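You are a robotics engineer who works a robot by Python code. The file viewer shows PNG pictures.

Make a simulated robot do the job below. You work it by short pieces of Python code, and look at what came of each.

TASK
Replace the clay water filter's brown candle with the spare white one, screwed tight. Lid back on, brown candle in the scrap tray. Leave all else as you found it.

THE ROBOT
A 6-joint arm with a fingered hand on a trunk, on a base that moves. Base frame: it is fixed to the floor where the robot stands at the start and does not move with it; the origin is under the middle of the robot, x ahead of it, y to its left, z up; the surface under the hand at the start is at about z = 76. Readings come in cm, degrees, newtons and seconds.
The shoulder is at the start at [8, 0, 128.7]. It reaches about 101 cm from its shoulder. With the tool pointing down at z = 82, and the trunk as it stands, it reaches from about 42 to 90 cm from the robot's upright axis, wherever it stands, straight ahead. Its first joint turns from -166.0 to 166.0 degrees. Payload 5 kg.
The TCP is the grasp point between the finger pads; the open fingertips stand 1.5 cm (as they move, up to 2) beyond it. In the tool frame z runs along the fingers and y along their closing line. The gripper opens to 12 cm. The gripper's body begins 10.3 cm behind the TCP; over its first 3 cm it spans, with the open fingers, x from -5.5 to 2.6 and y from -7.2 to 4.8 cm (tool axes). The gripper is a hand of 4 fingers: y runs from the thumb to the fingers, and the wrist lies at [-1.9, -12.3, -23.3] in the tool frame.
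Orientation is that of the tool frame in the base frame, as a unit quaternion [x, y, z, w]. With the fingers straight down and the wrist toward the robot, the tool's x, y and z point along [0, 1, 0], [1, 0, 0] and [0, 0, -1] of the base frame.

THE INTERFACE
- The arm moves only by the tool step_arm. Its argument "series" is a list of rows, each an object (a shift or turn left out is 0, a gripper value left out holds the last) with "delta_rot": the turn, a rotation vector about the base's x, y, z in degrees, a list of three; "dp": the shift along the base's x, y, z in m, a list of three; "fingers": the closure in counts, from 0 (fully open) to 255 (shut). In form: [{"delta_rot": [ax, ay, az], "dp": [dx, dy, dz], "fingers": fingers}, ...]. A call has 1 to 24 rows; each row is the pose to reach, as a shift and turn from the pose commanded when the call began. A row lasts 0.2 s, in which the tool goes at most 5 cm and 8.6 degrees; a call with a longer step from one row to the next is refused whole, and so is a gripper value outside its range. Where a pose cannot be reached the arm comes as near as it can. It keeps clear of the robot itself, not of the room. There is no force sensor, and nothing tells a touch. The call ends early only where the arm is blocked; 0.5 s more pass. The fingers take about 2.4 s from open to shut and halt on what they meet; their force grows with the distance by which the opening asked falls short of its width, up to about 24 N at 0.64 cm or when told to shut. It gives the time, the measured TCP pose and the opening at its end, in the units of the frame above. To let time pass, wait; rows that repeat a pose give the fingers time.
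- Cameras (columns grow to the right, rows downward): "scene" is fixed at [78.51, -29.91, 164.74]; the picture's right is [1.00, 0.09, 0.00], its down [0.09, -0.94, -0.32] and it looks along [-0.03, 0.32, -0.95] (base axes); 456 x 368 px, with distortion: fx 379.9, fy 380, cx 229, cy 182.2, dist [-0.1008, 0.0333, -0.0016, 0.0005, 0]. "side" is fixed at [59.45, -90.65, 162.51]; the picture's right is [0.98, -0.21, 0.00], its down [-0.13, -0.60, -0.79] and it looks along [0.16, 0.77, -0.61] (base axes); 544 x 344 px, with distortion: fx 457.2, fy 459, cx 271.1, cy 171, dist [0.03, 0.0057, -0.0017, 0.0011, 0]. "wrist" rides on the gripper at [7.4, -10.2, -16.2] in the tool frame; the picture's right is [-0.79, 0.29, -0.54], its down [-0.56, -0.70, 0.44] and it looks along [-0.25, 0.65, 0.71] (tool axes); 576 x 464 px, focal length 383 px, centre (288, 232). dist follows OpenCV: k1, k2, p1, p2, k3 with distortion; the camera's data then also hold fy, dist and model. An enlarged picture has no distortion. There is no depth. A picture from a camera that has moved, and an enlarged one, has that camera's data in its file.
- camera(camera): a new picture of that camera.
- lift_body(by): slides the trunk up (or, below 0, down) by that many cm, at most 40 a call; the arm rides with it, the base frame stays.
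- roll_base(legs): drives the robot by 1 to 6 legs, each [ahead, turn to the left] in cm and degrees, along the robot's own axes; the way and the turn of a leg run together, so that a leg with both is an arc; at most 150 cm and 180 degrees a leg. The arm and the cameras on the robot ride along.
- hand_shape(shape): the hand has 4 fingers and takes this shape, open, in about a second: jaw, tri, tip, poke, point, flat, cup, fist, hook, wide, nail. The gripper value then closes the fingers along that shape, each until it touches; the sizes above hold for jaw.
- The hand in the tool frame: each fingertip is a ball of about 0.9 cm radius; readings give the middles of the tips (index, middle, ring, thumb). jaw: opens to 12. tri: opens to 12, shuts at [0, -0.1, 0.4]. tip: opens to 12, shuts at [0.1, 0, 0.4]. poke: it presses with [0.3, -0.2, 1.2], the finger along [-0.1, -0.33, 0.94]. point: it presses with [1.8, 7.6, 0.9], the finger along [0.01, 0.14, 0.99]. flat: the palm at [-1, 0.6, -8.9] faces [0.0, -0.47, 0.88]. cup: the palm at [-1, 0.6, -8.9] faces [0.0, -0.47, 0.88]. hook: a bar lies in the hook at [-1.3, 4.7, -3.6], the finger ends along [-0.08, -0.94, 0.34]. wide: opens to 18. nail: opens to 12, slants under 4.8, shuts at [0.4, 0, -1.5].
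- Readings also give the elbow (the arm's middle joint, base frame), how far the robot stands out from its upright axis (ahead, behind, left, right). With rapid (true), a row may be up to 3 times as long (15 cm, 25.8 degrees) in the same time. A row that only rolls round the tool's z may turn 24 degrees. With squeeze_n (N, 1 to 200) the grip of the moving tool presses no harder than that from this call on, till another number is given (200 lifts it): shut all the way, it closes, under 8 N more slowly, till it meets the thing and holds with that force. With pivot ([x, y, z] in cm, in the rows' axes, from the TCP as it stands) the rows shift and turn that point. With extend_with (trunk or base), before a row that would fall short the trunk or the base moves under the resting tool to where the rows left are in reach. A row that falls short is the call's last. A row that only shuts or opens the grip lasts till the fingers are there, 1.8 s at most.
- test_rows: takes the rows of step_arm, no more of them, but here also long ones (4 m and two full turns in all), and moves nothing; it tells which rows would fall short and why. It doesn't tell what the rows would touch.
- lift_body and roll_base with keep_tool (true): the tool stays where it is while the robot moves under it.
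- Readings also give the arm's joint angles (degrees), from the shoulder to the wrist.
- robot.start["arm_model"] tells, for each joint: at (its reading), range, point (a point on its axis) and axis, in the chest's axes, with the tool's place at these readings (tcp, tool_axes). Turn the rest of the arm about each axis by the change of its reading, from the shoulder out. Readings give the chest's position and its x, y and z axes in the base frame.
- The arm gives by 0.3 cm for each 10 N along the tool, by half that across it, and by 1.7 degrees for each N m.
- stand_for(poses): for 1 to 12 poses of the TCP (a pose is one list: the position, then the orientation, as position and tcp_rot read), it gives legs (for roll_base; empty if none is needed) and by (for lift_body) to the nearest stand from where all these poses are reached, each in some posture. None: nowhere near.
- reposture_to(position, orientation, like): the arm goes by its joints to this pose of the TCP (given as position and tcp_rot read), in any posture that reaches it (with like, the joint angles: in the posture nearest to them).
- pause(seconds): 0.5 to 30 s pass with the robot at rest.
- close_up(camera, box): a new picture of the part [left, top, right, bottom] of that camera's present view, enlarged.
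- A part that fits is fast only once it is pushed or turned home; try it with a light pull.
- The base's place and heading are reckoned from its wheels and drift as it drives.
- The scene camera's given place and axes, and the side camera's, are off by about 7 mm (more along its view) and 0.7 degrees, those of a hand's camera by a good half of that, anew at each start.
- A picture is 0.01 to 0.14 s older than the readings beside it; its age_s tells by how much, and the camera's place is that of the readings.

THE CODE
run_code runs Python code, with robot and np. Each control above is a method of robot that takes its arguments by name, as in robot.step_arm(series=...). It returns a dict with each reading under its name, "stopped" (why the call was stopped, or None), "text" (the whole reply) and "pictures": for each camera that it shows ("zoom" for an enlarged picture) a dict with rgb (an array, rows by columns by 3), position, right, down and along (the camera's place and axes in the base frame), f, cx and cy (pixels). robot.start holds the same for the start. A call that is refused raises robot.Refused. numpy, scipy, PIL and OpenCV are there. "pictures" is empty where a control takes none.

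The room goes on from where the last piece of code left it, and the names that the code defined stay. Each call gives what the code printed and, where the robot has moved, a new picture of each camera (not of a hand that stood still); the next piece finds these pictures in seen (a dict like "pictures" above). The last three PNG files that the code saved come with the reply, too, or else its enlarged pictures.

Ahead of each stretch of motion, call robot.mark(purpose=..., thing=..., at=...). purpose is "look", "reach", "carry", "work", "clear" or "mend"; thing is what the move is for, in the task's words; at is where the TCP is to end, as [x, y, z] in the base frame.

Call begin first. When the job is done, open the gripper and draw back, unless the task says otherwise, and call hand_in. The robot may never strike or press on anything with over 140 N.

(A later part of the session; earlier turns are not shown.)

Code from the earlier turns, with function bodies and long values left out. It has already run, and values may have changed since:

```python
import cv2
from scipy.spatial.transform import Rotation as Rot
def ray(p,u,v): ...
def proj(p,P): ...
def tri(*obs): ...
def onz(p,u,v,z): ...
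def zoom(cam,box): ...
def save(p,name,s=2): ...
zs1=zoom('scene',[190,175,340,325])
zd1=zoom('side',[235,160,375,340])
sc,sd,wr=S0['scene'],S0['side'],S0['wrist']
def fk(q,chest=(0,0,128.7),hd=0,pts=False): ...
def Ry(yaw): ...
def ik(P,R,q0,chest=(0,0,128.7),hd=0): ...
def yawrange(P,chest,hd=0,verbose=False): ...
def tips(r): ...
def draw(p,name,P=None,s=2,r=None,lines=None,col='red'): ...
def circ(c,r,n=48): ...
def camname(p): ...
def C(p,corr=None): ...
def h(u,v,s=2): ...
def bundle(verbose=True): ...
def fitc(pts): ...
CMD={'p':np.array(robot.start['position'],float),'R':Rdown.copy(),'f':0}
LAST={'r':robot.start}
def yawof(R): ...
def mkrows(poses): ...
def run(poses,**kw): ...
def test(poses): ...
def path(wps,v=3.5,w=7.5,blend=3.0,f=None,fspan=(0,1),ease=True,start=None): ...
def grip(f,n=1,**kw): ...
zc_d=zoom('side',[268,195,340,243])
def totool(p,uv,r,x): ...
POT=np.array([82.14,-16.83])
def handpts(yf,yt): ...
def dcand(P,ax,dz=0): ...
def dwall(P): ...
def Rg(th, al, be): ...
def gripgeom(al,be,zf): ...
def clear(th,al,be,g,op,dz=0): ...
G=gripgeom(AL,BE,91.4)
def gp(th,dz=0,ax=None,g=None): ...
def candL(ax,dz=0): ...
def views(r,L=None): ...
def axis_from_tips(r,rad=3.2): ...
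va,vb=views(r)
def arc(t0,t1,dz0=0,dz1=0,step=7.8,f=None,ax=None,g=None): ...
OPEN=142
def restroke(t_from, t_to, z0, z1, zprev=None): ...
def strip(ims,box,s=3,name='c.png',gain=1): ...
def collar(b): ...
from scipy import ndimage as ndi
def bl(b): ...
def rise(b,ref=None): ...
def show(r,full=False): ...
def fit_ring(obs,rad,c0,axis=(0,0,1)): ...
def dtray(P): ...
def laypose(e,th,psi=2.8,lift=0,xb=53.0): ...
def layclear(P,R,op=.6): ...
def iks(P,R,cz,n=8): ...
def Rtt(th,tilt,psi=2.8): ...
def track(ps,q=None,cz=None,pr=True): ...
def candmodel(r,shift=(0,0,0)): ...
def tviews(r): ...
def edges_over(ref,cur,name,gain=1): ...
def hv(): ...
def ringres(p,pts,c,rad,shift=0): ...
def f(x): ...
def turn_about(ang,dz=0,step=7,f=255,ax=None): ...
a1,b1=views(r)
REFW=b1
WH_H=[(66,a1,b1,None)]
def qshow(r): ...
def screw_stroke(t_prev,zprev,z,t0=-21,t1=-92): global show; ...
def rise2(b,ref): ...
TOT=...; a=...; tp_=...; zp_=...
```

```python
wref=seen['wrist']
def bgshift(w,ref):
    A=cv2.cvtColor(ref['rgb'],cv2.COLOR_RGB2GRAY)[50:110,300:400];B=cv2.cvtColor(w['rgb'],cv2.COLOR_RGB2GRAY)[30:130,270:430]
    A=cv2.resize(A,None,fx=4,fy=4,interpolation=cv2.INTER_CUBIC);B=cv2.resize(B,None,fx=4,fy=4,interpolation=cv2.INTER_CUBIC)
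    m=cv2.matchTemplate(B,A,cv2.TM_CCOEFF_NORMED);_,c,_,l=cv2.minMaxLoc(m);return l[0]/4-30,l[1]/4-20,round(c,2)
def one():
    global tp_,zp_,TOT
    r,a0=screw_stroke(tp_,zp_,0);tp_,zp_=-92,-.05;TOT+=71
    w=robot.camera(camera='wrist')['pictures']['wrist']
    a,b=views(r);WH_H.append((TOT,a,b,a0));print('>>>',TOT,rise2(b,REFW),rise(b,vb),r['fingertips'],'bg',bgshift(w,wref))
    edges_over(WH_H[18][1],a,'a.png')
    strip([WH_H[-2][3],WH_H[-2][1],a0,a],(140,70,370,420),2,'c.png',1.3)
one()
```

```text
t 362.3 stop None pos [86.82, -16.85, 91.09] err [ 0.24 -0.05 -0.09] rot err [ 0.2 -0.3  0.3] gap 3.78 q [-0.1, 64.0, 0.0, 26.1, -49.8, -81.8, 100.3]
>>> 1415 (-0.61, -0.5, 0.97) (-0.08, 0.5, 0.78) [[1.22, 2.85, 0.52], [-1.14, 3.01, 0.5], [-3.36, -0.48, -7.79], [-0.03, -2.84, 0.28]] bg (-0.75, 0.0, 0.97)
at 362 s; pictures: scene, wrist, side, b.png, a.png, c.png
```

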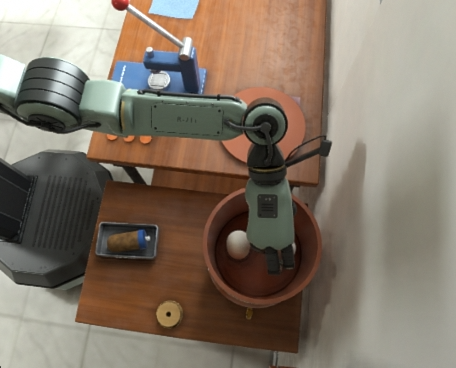

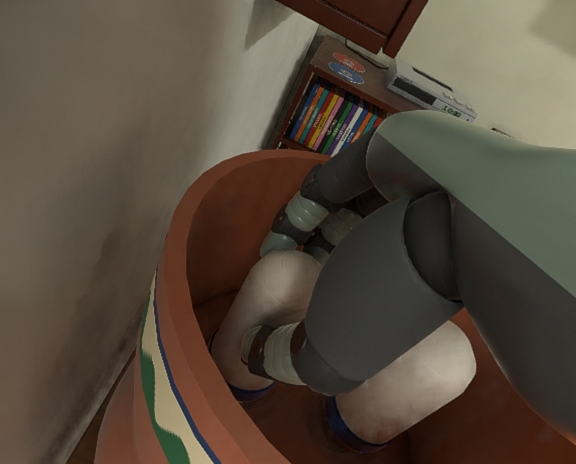

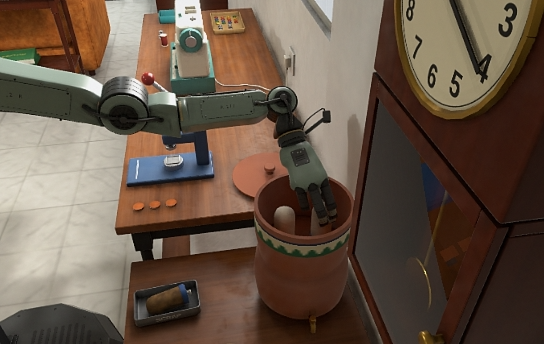

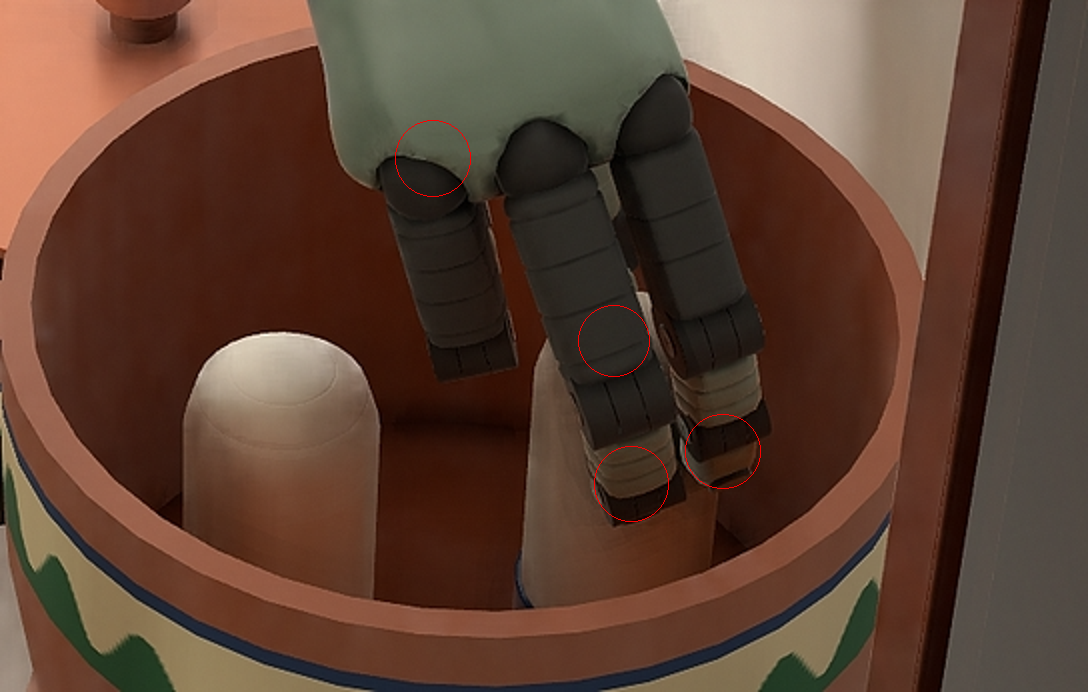

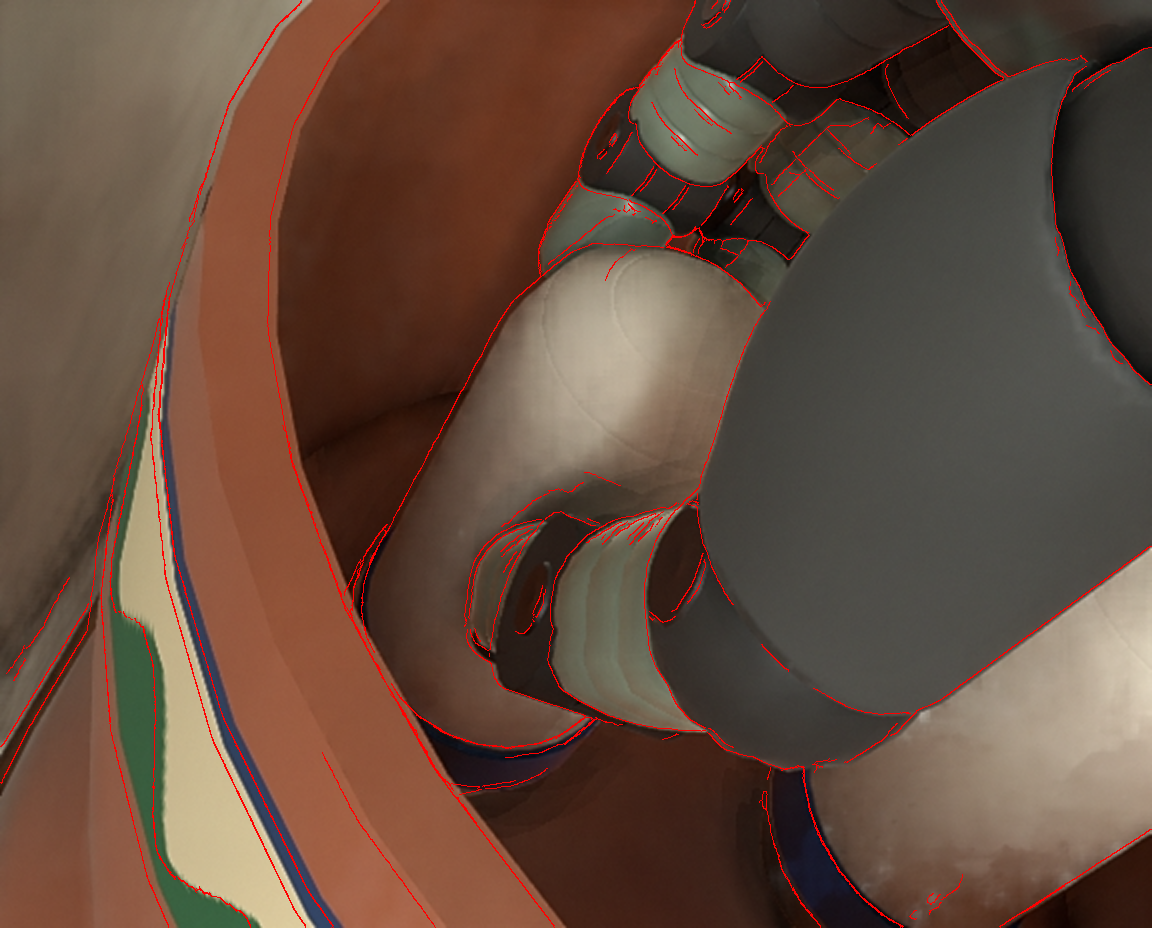

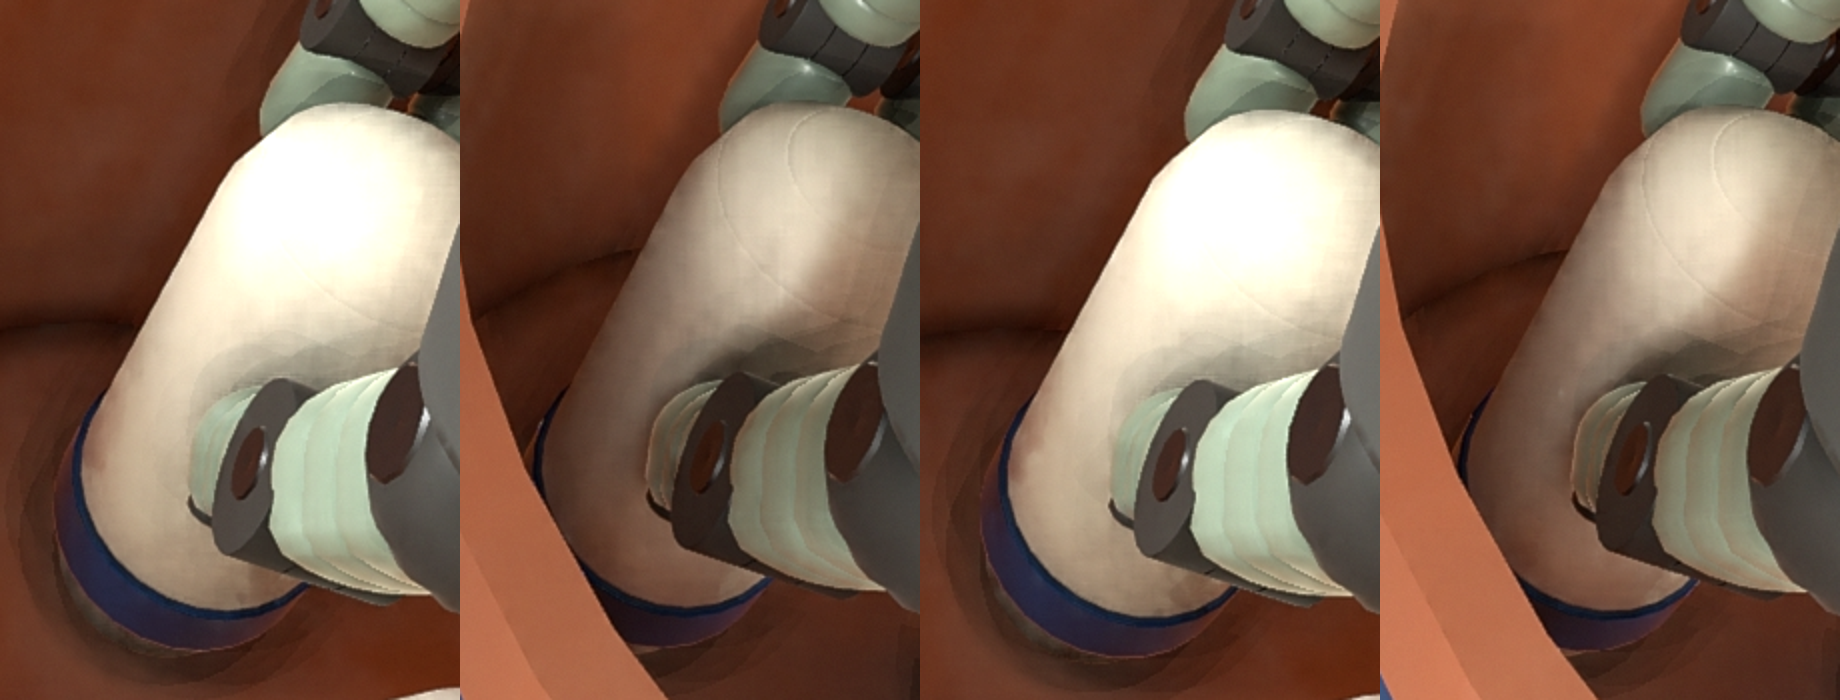

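```python
one()
```

```text
t 370.1 stop None pos [88.14, -16.6, 91.34] err [1.56 0.2  0.16] rot err [-0.2 -0.7  2.2] gap 3.29 q [-0.2, 65.0, 0.0, 24.3, -50.3, -79.6, 100.2]
>>> 1486 (-0.61, -0.5, 0.97) (-0.05, 0.0, 0.76) [[1.15, 1.9, 0.31], [-0.87, 3.34, 0.63], [-3.23, -0.43, -7.85], [0.65, -1.73, 0.12]] bg (12.0, 10.75, 0.83)
at 370 s; pictures: scene, wrist, side, b.png, a.png, c.png
```

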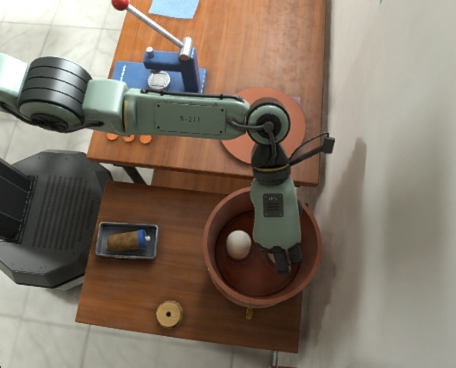

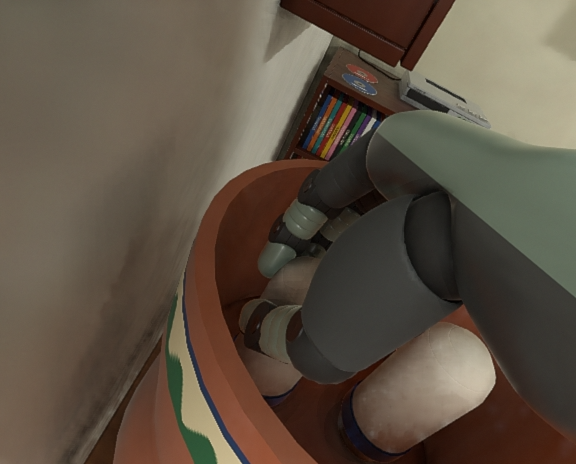

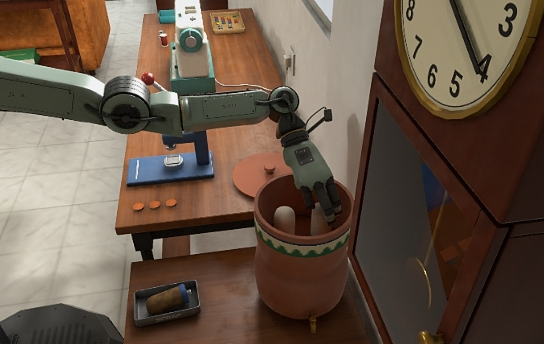

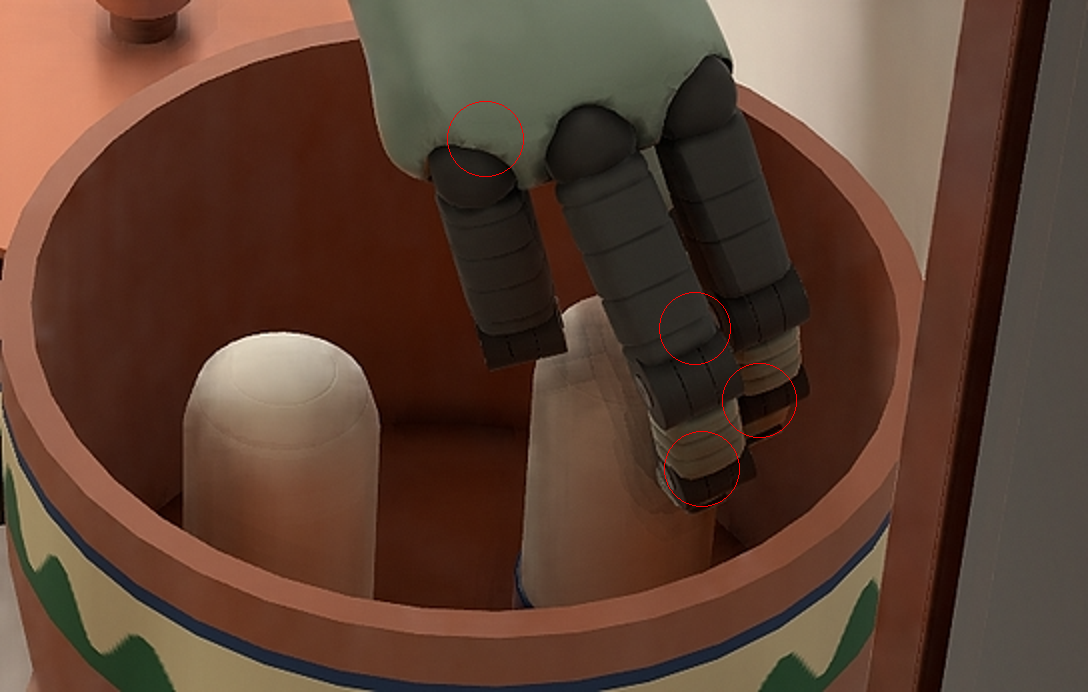

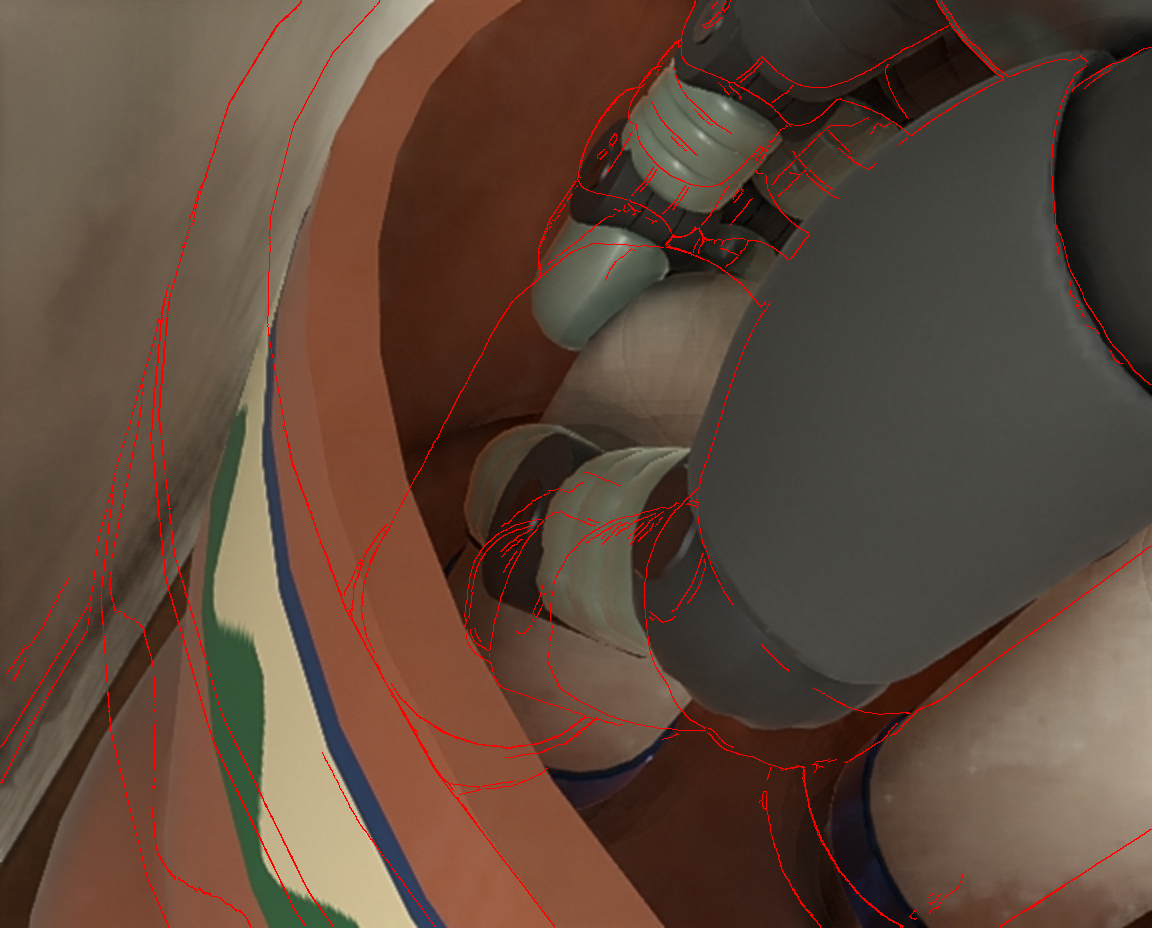

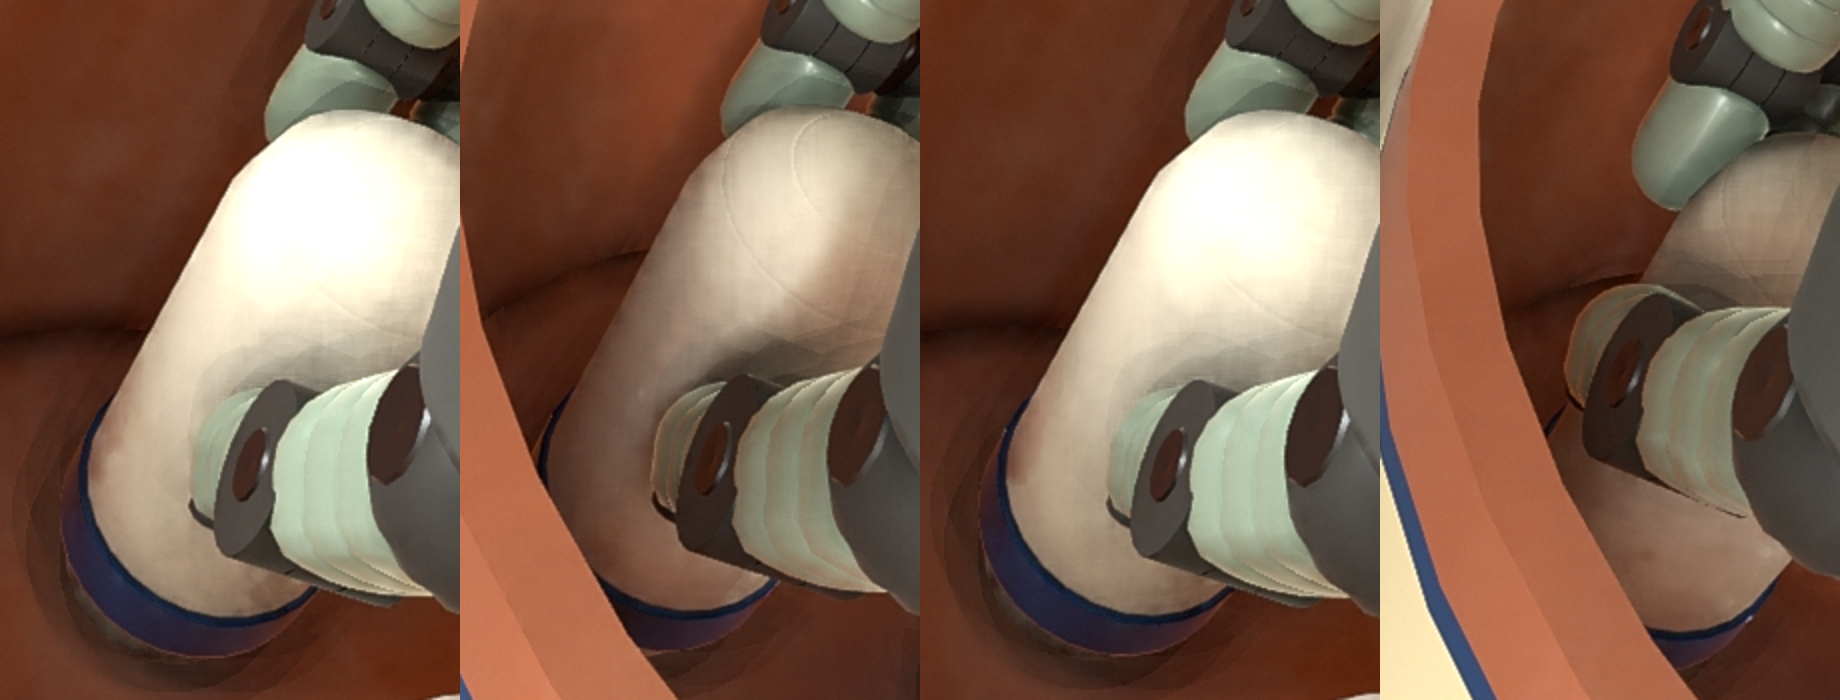

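```python
robot.mark(purpose='clear',thing='spare white candle',at=[86.6,-16.8,99])
r=run([(CMD['p'],CMD['R'],f) for f in (185,172,160,148,136,124)])
zl_s=zoom('side',[240,150,300,195]);save(zl_s,'a.png')
print(tri((C(zl_s),*proj(C(zl_s),[81,16.8,80.2])[0]),(C(sc),262,118)))
views(r)
draw(C(zl_s),'c.png',lines=[circ([81,16.8,80.2],1.5),circ([81,16.8,76.9],11.35)])
```

```text
t 372.4 stop None pos [86.48, -16.74, 91.17] err [-0.1   0.06 -0.01] rot err [-0.2  0.3  0.1] gap 6.06 q [-0.2, 64.4, 0.0, 25.0, -50.1, -81.9, 100.5]
(array([81.08, 17.36, 79.77]), [0.03, 0.03])
at 372 s; pictures: scene, wrist, side, a.png, b.png, c.png
```

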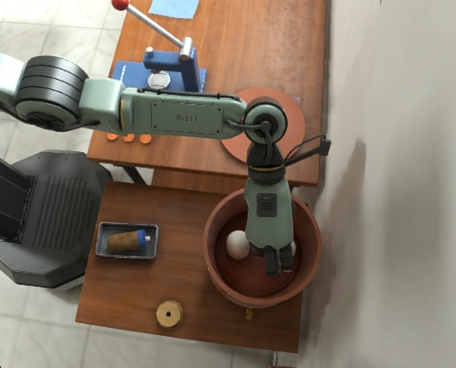

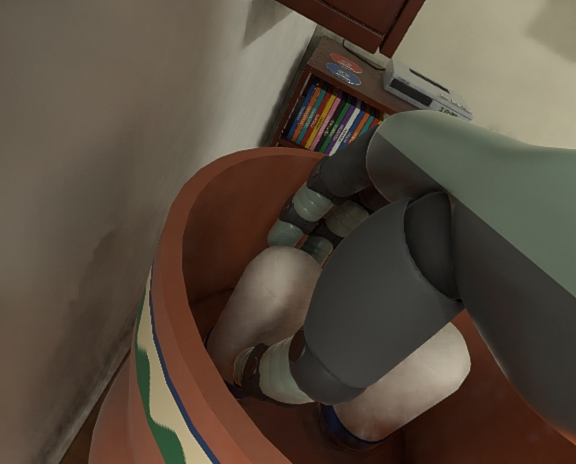

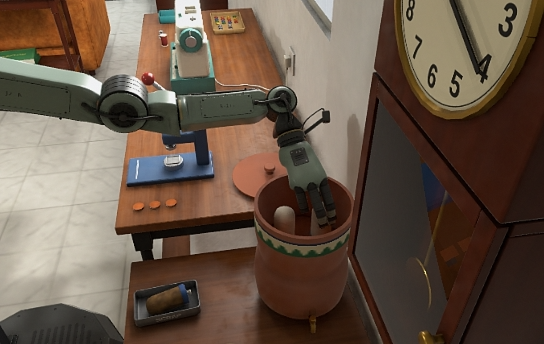

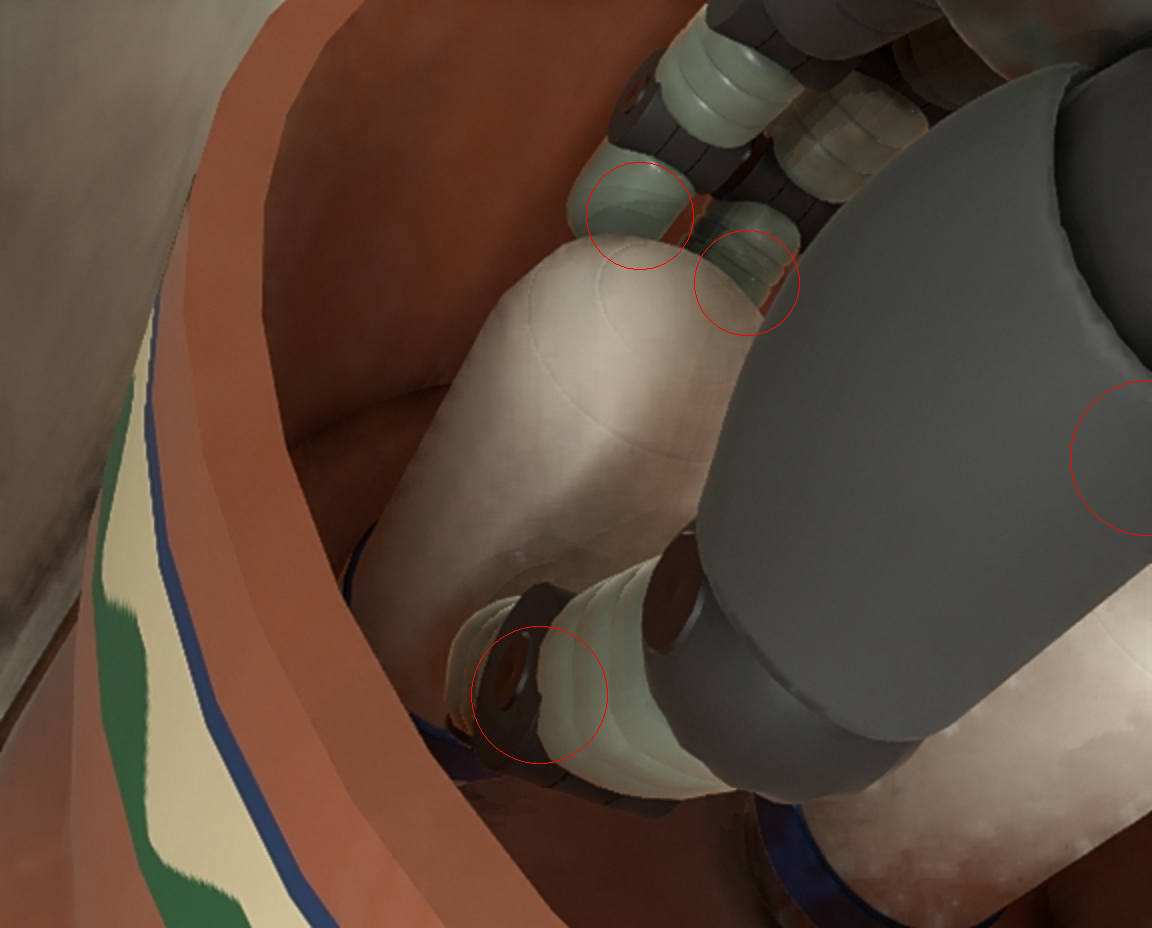

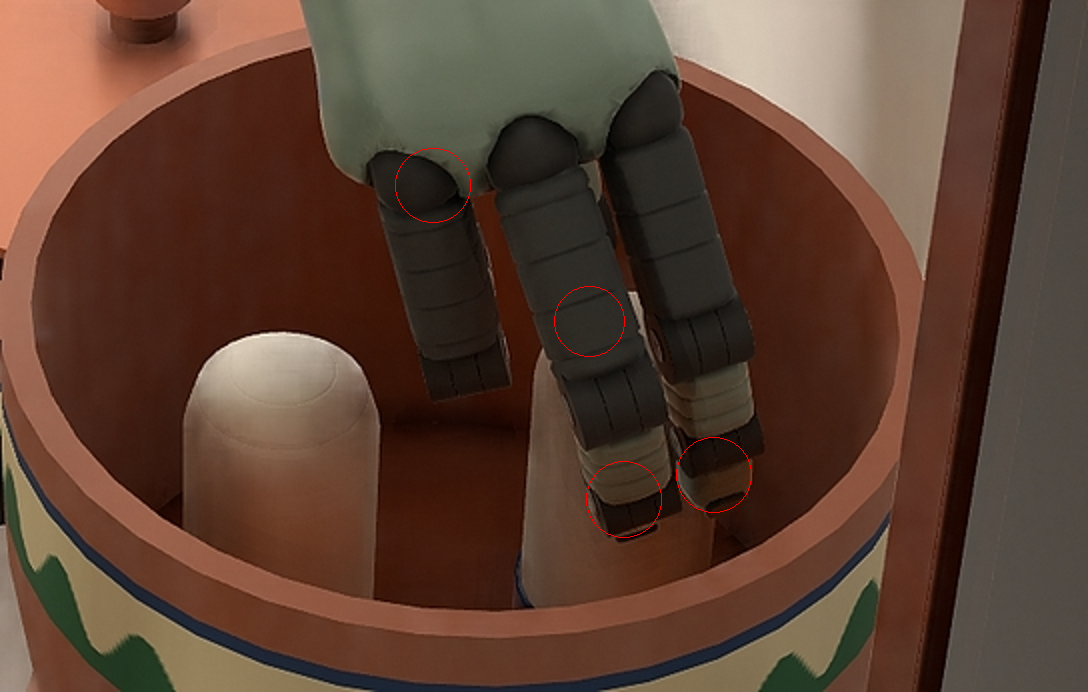

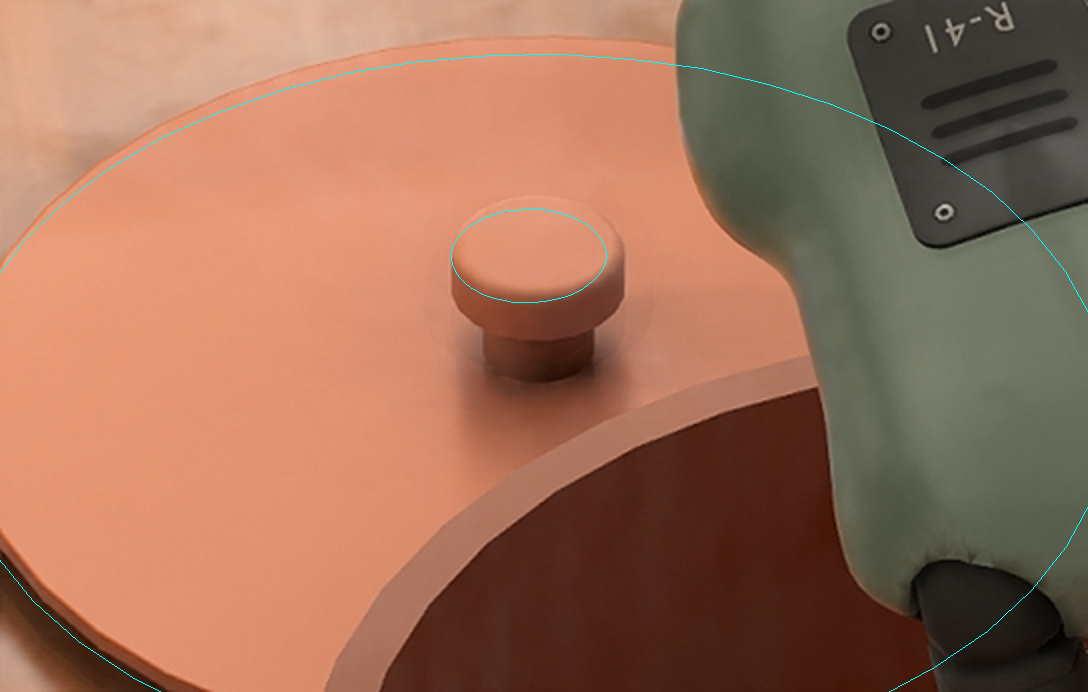

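```python
robot.mark(purpose='reach',thing='lid',at=[81.1,16.8,79.4])
P,R=gp(-88,8)
ps=path([(P,R),([82,8,101],Rg(-25,4,4)),([81.1,16.85,88],Ry(0)),([81.1,16.85,84],Ry(0))],v=3.4,w=7.2,blend=2.5,f=124)
print(len(ps),[p[0].round(1).tolist() for p in ps[:8]]);test(ps)
r=run(ps)
zw=zoom('wrist',[190,200,370,420]);zd=zoom('side',[235,130,310,195])
L=[circ([81.15,16.85,80.35],1.5),circ([81.15,16.85,79.25],1.7)]
draw(C(zw),'a.png',tips(r),r=.9,lines=L)
zf_s=zoom('scene',[190,175,340,325]);zf_d=zoom('side',[268,195,340,243])
draw(C(zf_s),'b.png',lines=[circ([*POT,94.9],10.33)]);edges_over(zc_d,zf_d,'c.png')
```

```text
19 [[86.6, -16.8, 92.8], [86.6, -16.8, 96.1], [86.4, -16.2, 98.7], [86.0, -14.0, 99.4], [85.5, -11.3, 99.6], [85.1, -8.6, 99.8], [84.6, -5.9, 100.0], [84.1, -3.2, 100.2]]
every row is in reach
fingertips at the last pose, as now bent (base frame): [[85.1, 18.0, 83.5], [85.1, 15.8, 83.5], [80.3, 13.6, 90.6], [77.1, 16.8, 83.6]]
t 376.6 stop None pos [81.07, 16.99, 83.86] err [-0.03  0.14 -0.14] rot err [ 0.  -0.2 -0.2] gap 6.09 q [-14.0, 39.8, 0.0, 69.1, -8.9, -72.8, 14.1]
at 377 s; pictures: scene, wrist, side, a.png, b.png, c.png
```

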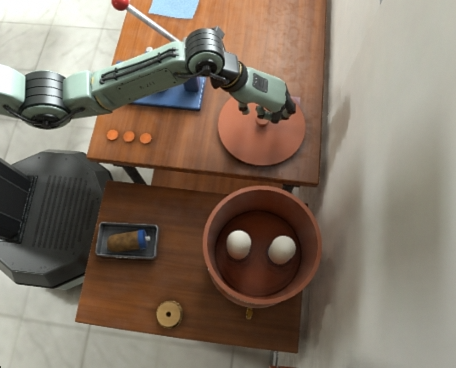

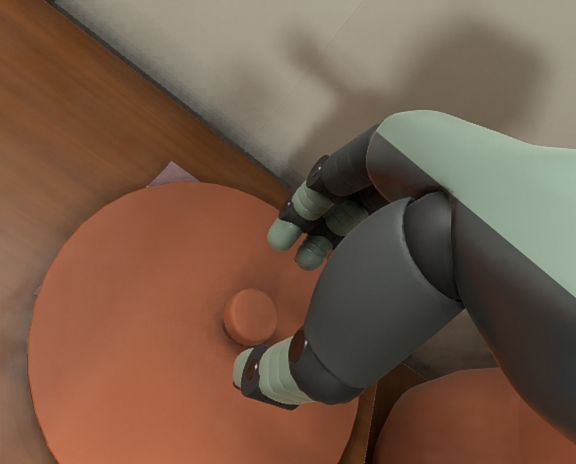

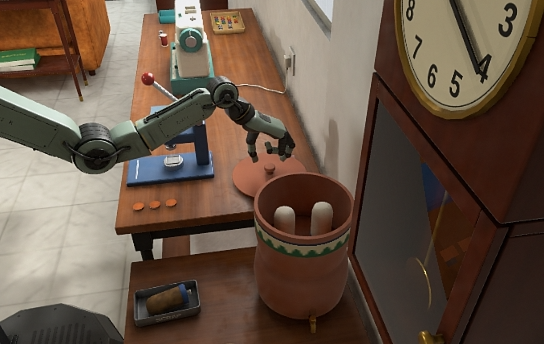

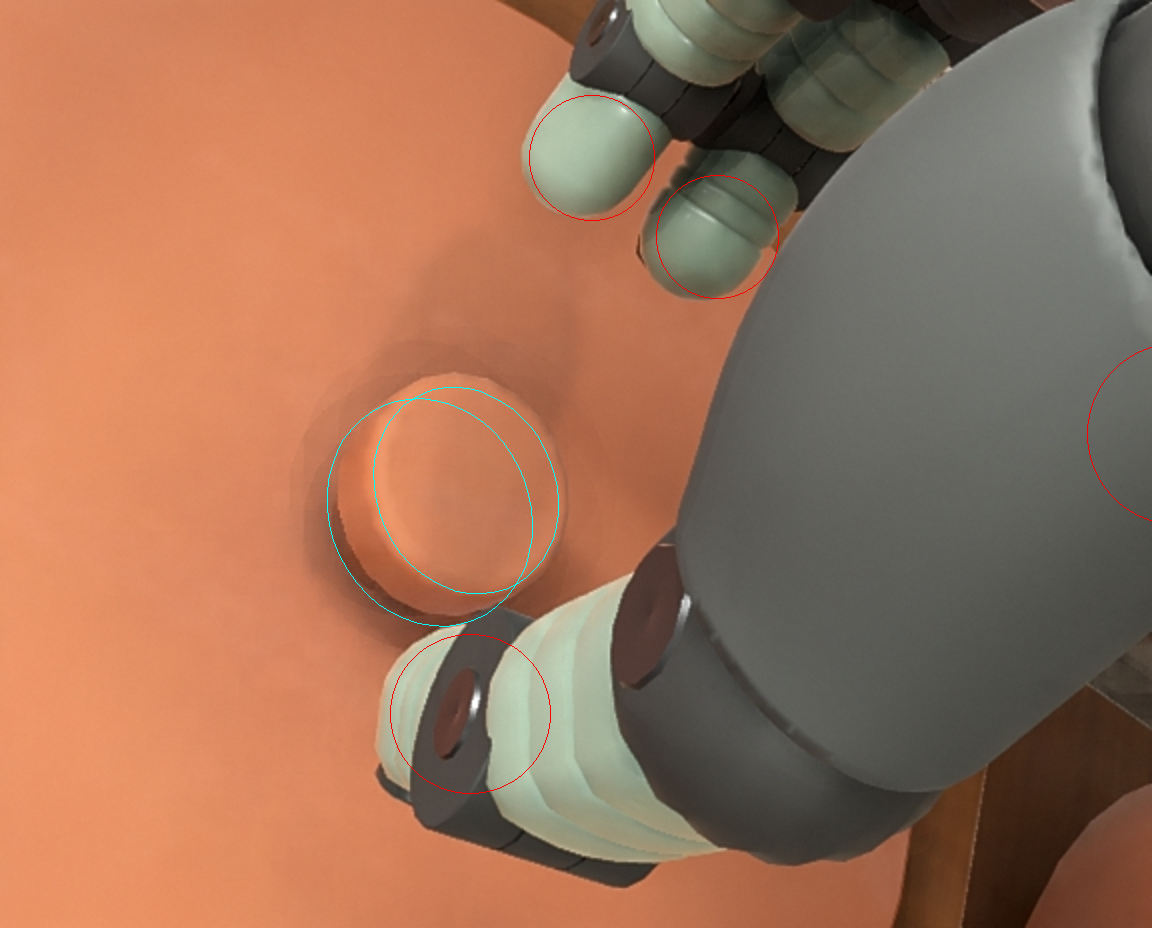

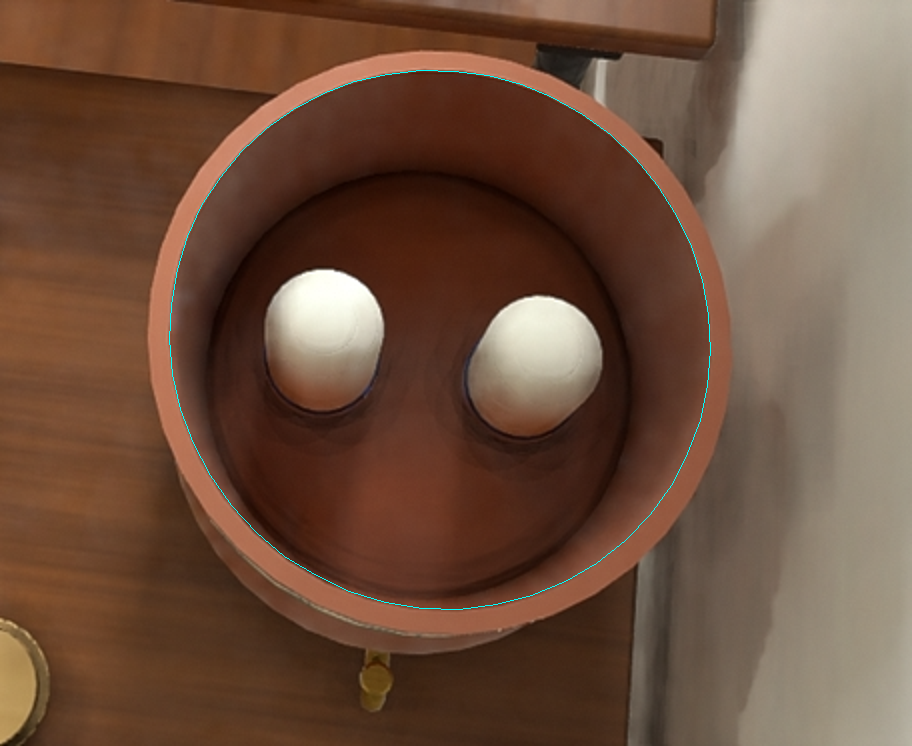

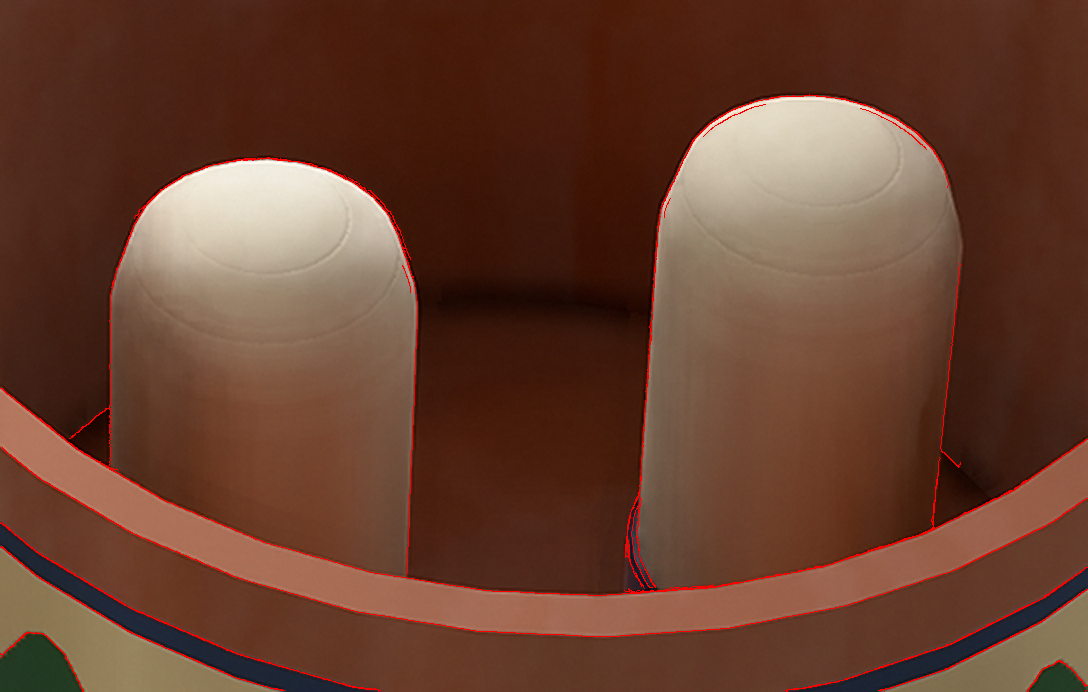

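```python
r=run(path([([81.2,16.8,79.55],Ry(0))],v=1.8,f=140))
r=grip(255)
robot.mark(purpose='carry',thing='lid',at=[82.2,-16.9,97.5])
P0=CMD['p'].copy()
r=run([(P0+[0,0,z],Ry(0),255) for z in (.4,1.2,2.4,3.2)])
wl=zoom('wrist',[0,100,460,464]);save(wl,'a.png')
print(r['fingertips'])
```

```text
t 377.6 stop None pos [81.15, 16.67, 79.63] err [-0.05 -0.13  0.08] rot err [ 0.  -0.2 -0.2] gap 5.44 q [-13.8, 38.8, 0.0, 63.5, -9.1, -66.3, 14.9]
t 380.5 stop None pos [81.17, 16.68, 79.49] err [-0.03 -0.12 -0.06] rot err [ 0.  -0.2 -0.2] gap 2.35 q [-13.7, 38.8, 0.0, 63.4, -9.1, -66.2, 14.9]
t 381.9 stop None pos [81.11, 16.86, 82.75] err [-0.09  0.06  0.  ] rot err [ 0.  -0.2 -0.2] gap 2.25 q [-13.8, 39.6, 0.0, 67.6, -8.9, -71.0, 14.1]
[[1.21, 1.91, 0.45], [-1.1, 1.85, 0.41], [-3.31, -0.44, -7.73], [-0.04, -2.2, 0.29]]
at 382 s; pictures: scene, wrist, side, a.png
```

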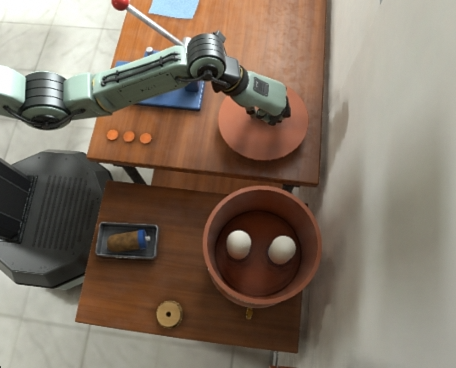

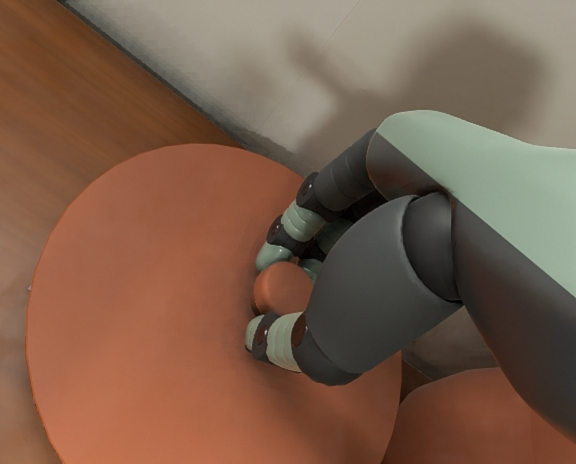

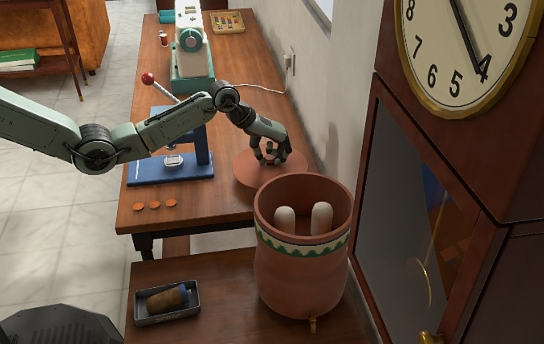

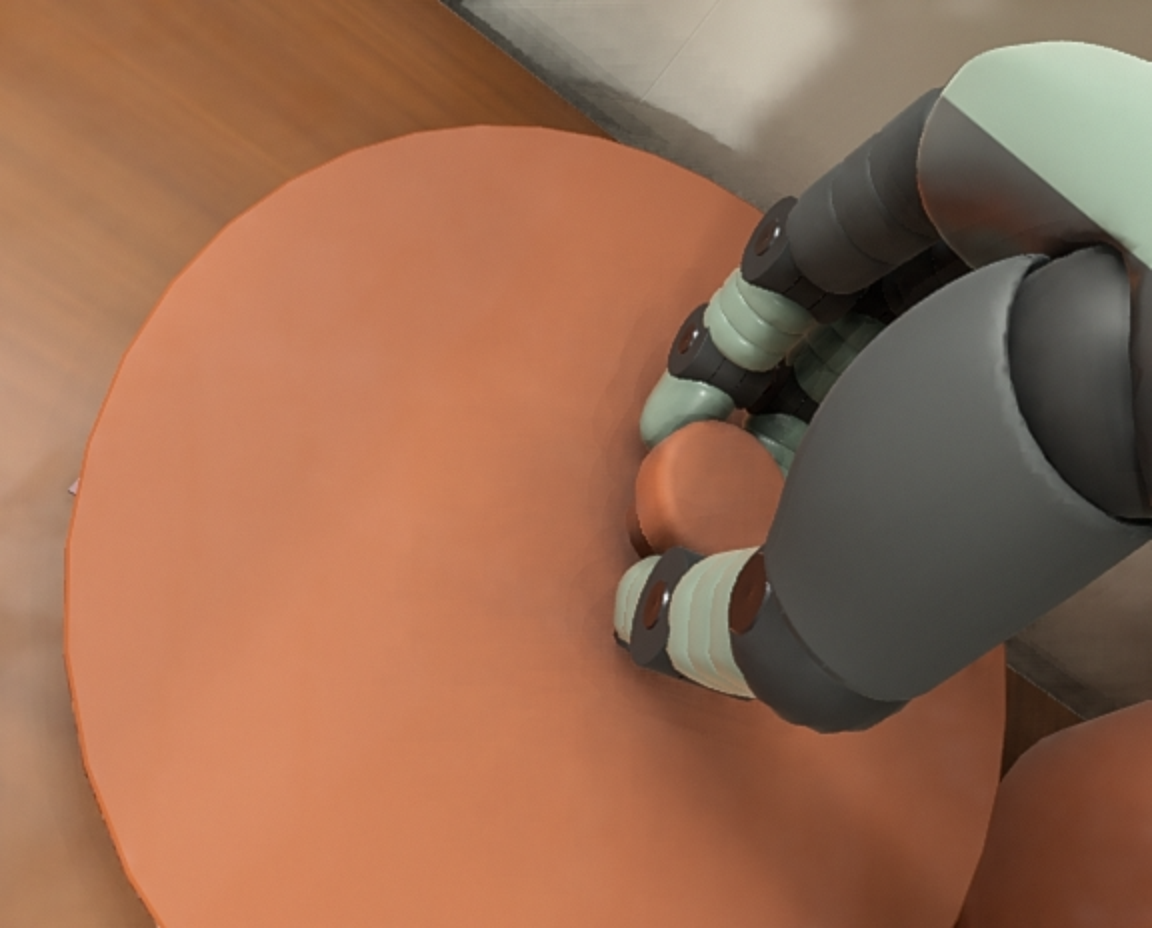

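```python
ps=path([([81.2,16.8,97],Ry(0)),([81.4,11,102.8],Ry(0)),([82.2,-16.9,102.6],Ry(0)),([82.2,-16.9,99.6],Ry(0))],v=3.4,blend=2.5,f=255)
print([p[0].round(1).tolist() for p in ps])
r=run(ps)
def lidviews():
    a=zoom('scene',[190,170,340,320]);b=zoom('side',[240,155,365,265]);return a,b
la,lb=lidviews()
zl=95.0+r['position'][2]-97.5
L=[circ([82.17,-16.82,zl],11.35)]
draw(C(la),'a.png',lines=L);draw(C(lb),'b.png',lines=L+[circ([*POT,94.9],10.33)])
```

```text
[[81.2, 16.8, 84.5], [81.2, 16.8, 87.9], [81.2, 16.8, 91.3], [81.2, 16.8, 94.7], [81.2, 15.8, 97.7], [81.3, 13.6, 100.2], [81.4, 11.0, 102.2], [81.5, 7.9, 102.8], [81.6, 4.5, 102.8], [81.7, 1.1, 102.7], [81.8, -2.3, 102.7], [81.9, -5.8, 102.7], [82.0, -9.2, 102.7], [82.1, -12.6, 102.6], [82.2, -15.7, 102.3], [82.2, -16.9, 100.8], [82.2, -16.9, 99.6]]
t 386.2 stop None pos [82.31, -16.89, 99.31] err [ 0.11  0.01 -0.29] rot err [ 0.  -0.2 -0.2] gap 2.22 q [16.9, 51.9, 0.0, 72.8, 10.0, -88.7, -13.7]
at 386 s; pictures: scene, wrist, side, a.png, b.png
```

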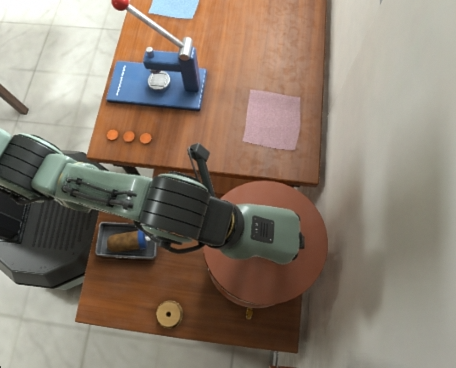

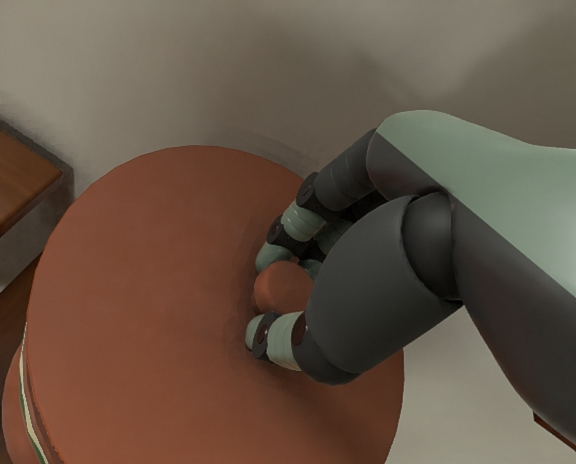

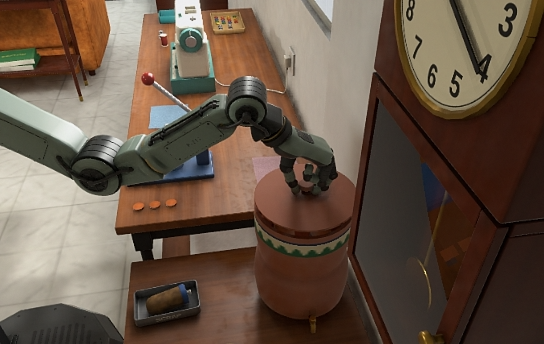

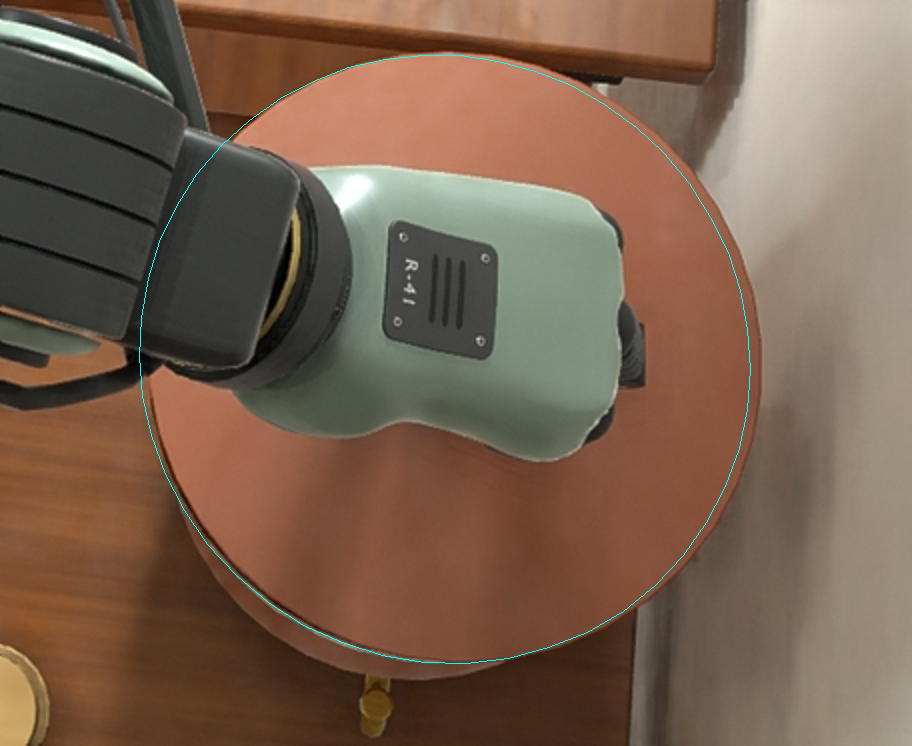

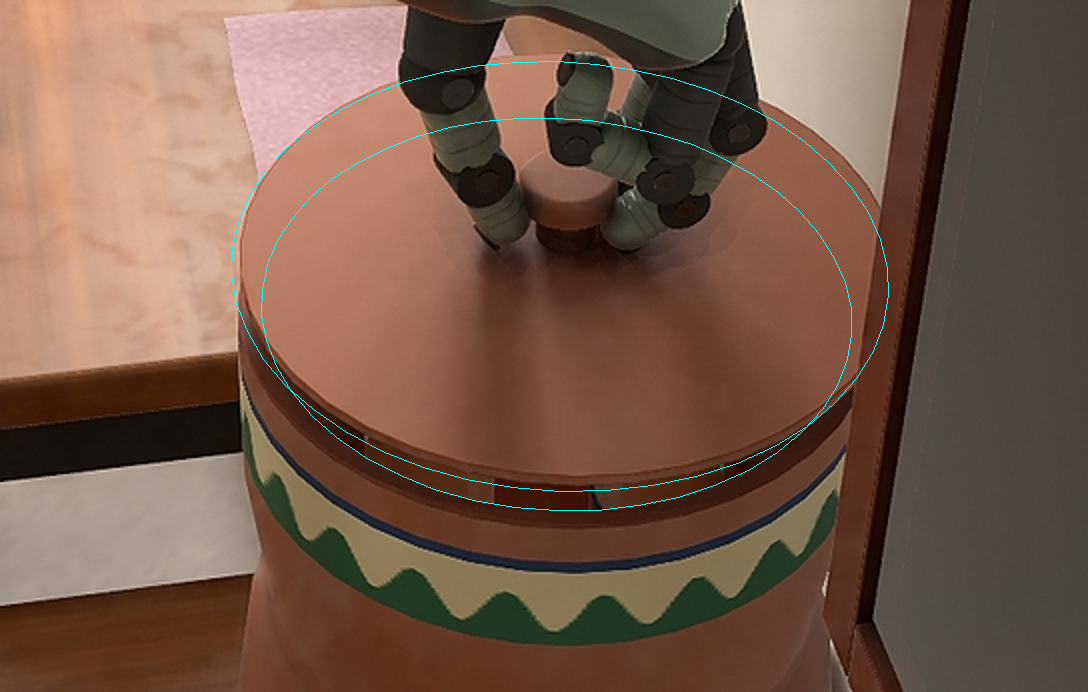

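```python
P0=np.array([81.88,-16.9,0])
r=run([(P0+[0,0,z],Ry(0),255) for z in (99.3,98.8,98.3,97.8,97.4,97.2)])
la,lb=lidviews()
a=zoom('scene',[190,175,340,325]);b=zoom('side',[235,160,375,340])
edges_over(zs1,a,'a.png');edges_over(zd1,b,'b.png');print(r['fingertips'])
```

```text
t 387.8 stop None pos [81.72, -16.76, 97.46] err [-0.16  0.14  0.26] rot err [ 0.2 -0.2 -0.2] gap 2.23 q [17.0, 49.9, 0.0, 73.1, 10.2, -87.1, -14.0]
[[1.08, 1.89, 0.49], [-1.17, 1.87, 0.39], [-3.31, -0.44, -7.73], [0.1, -2.23, 0.27]]
at 388 s; pictures: scene, wrist, side, a.png, b.png
```

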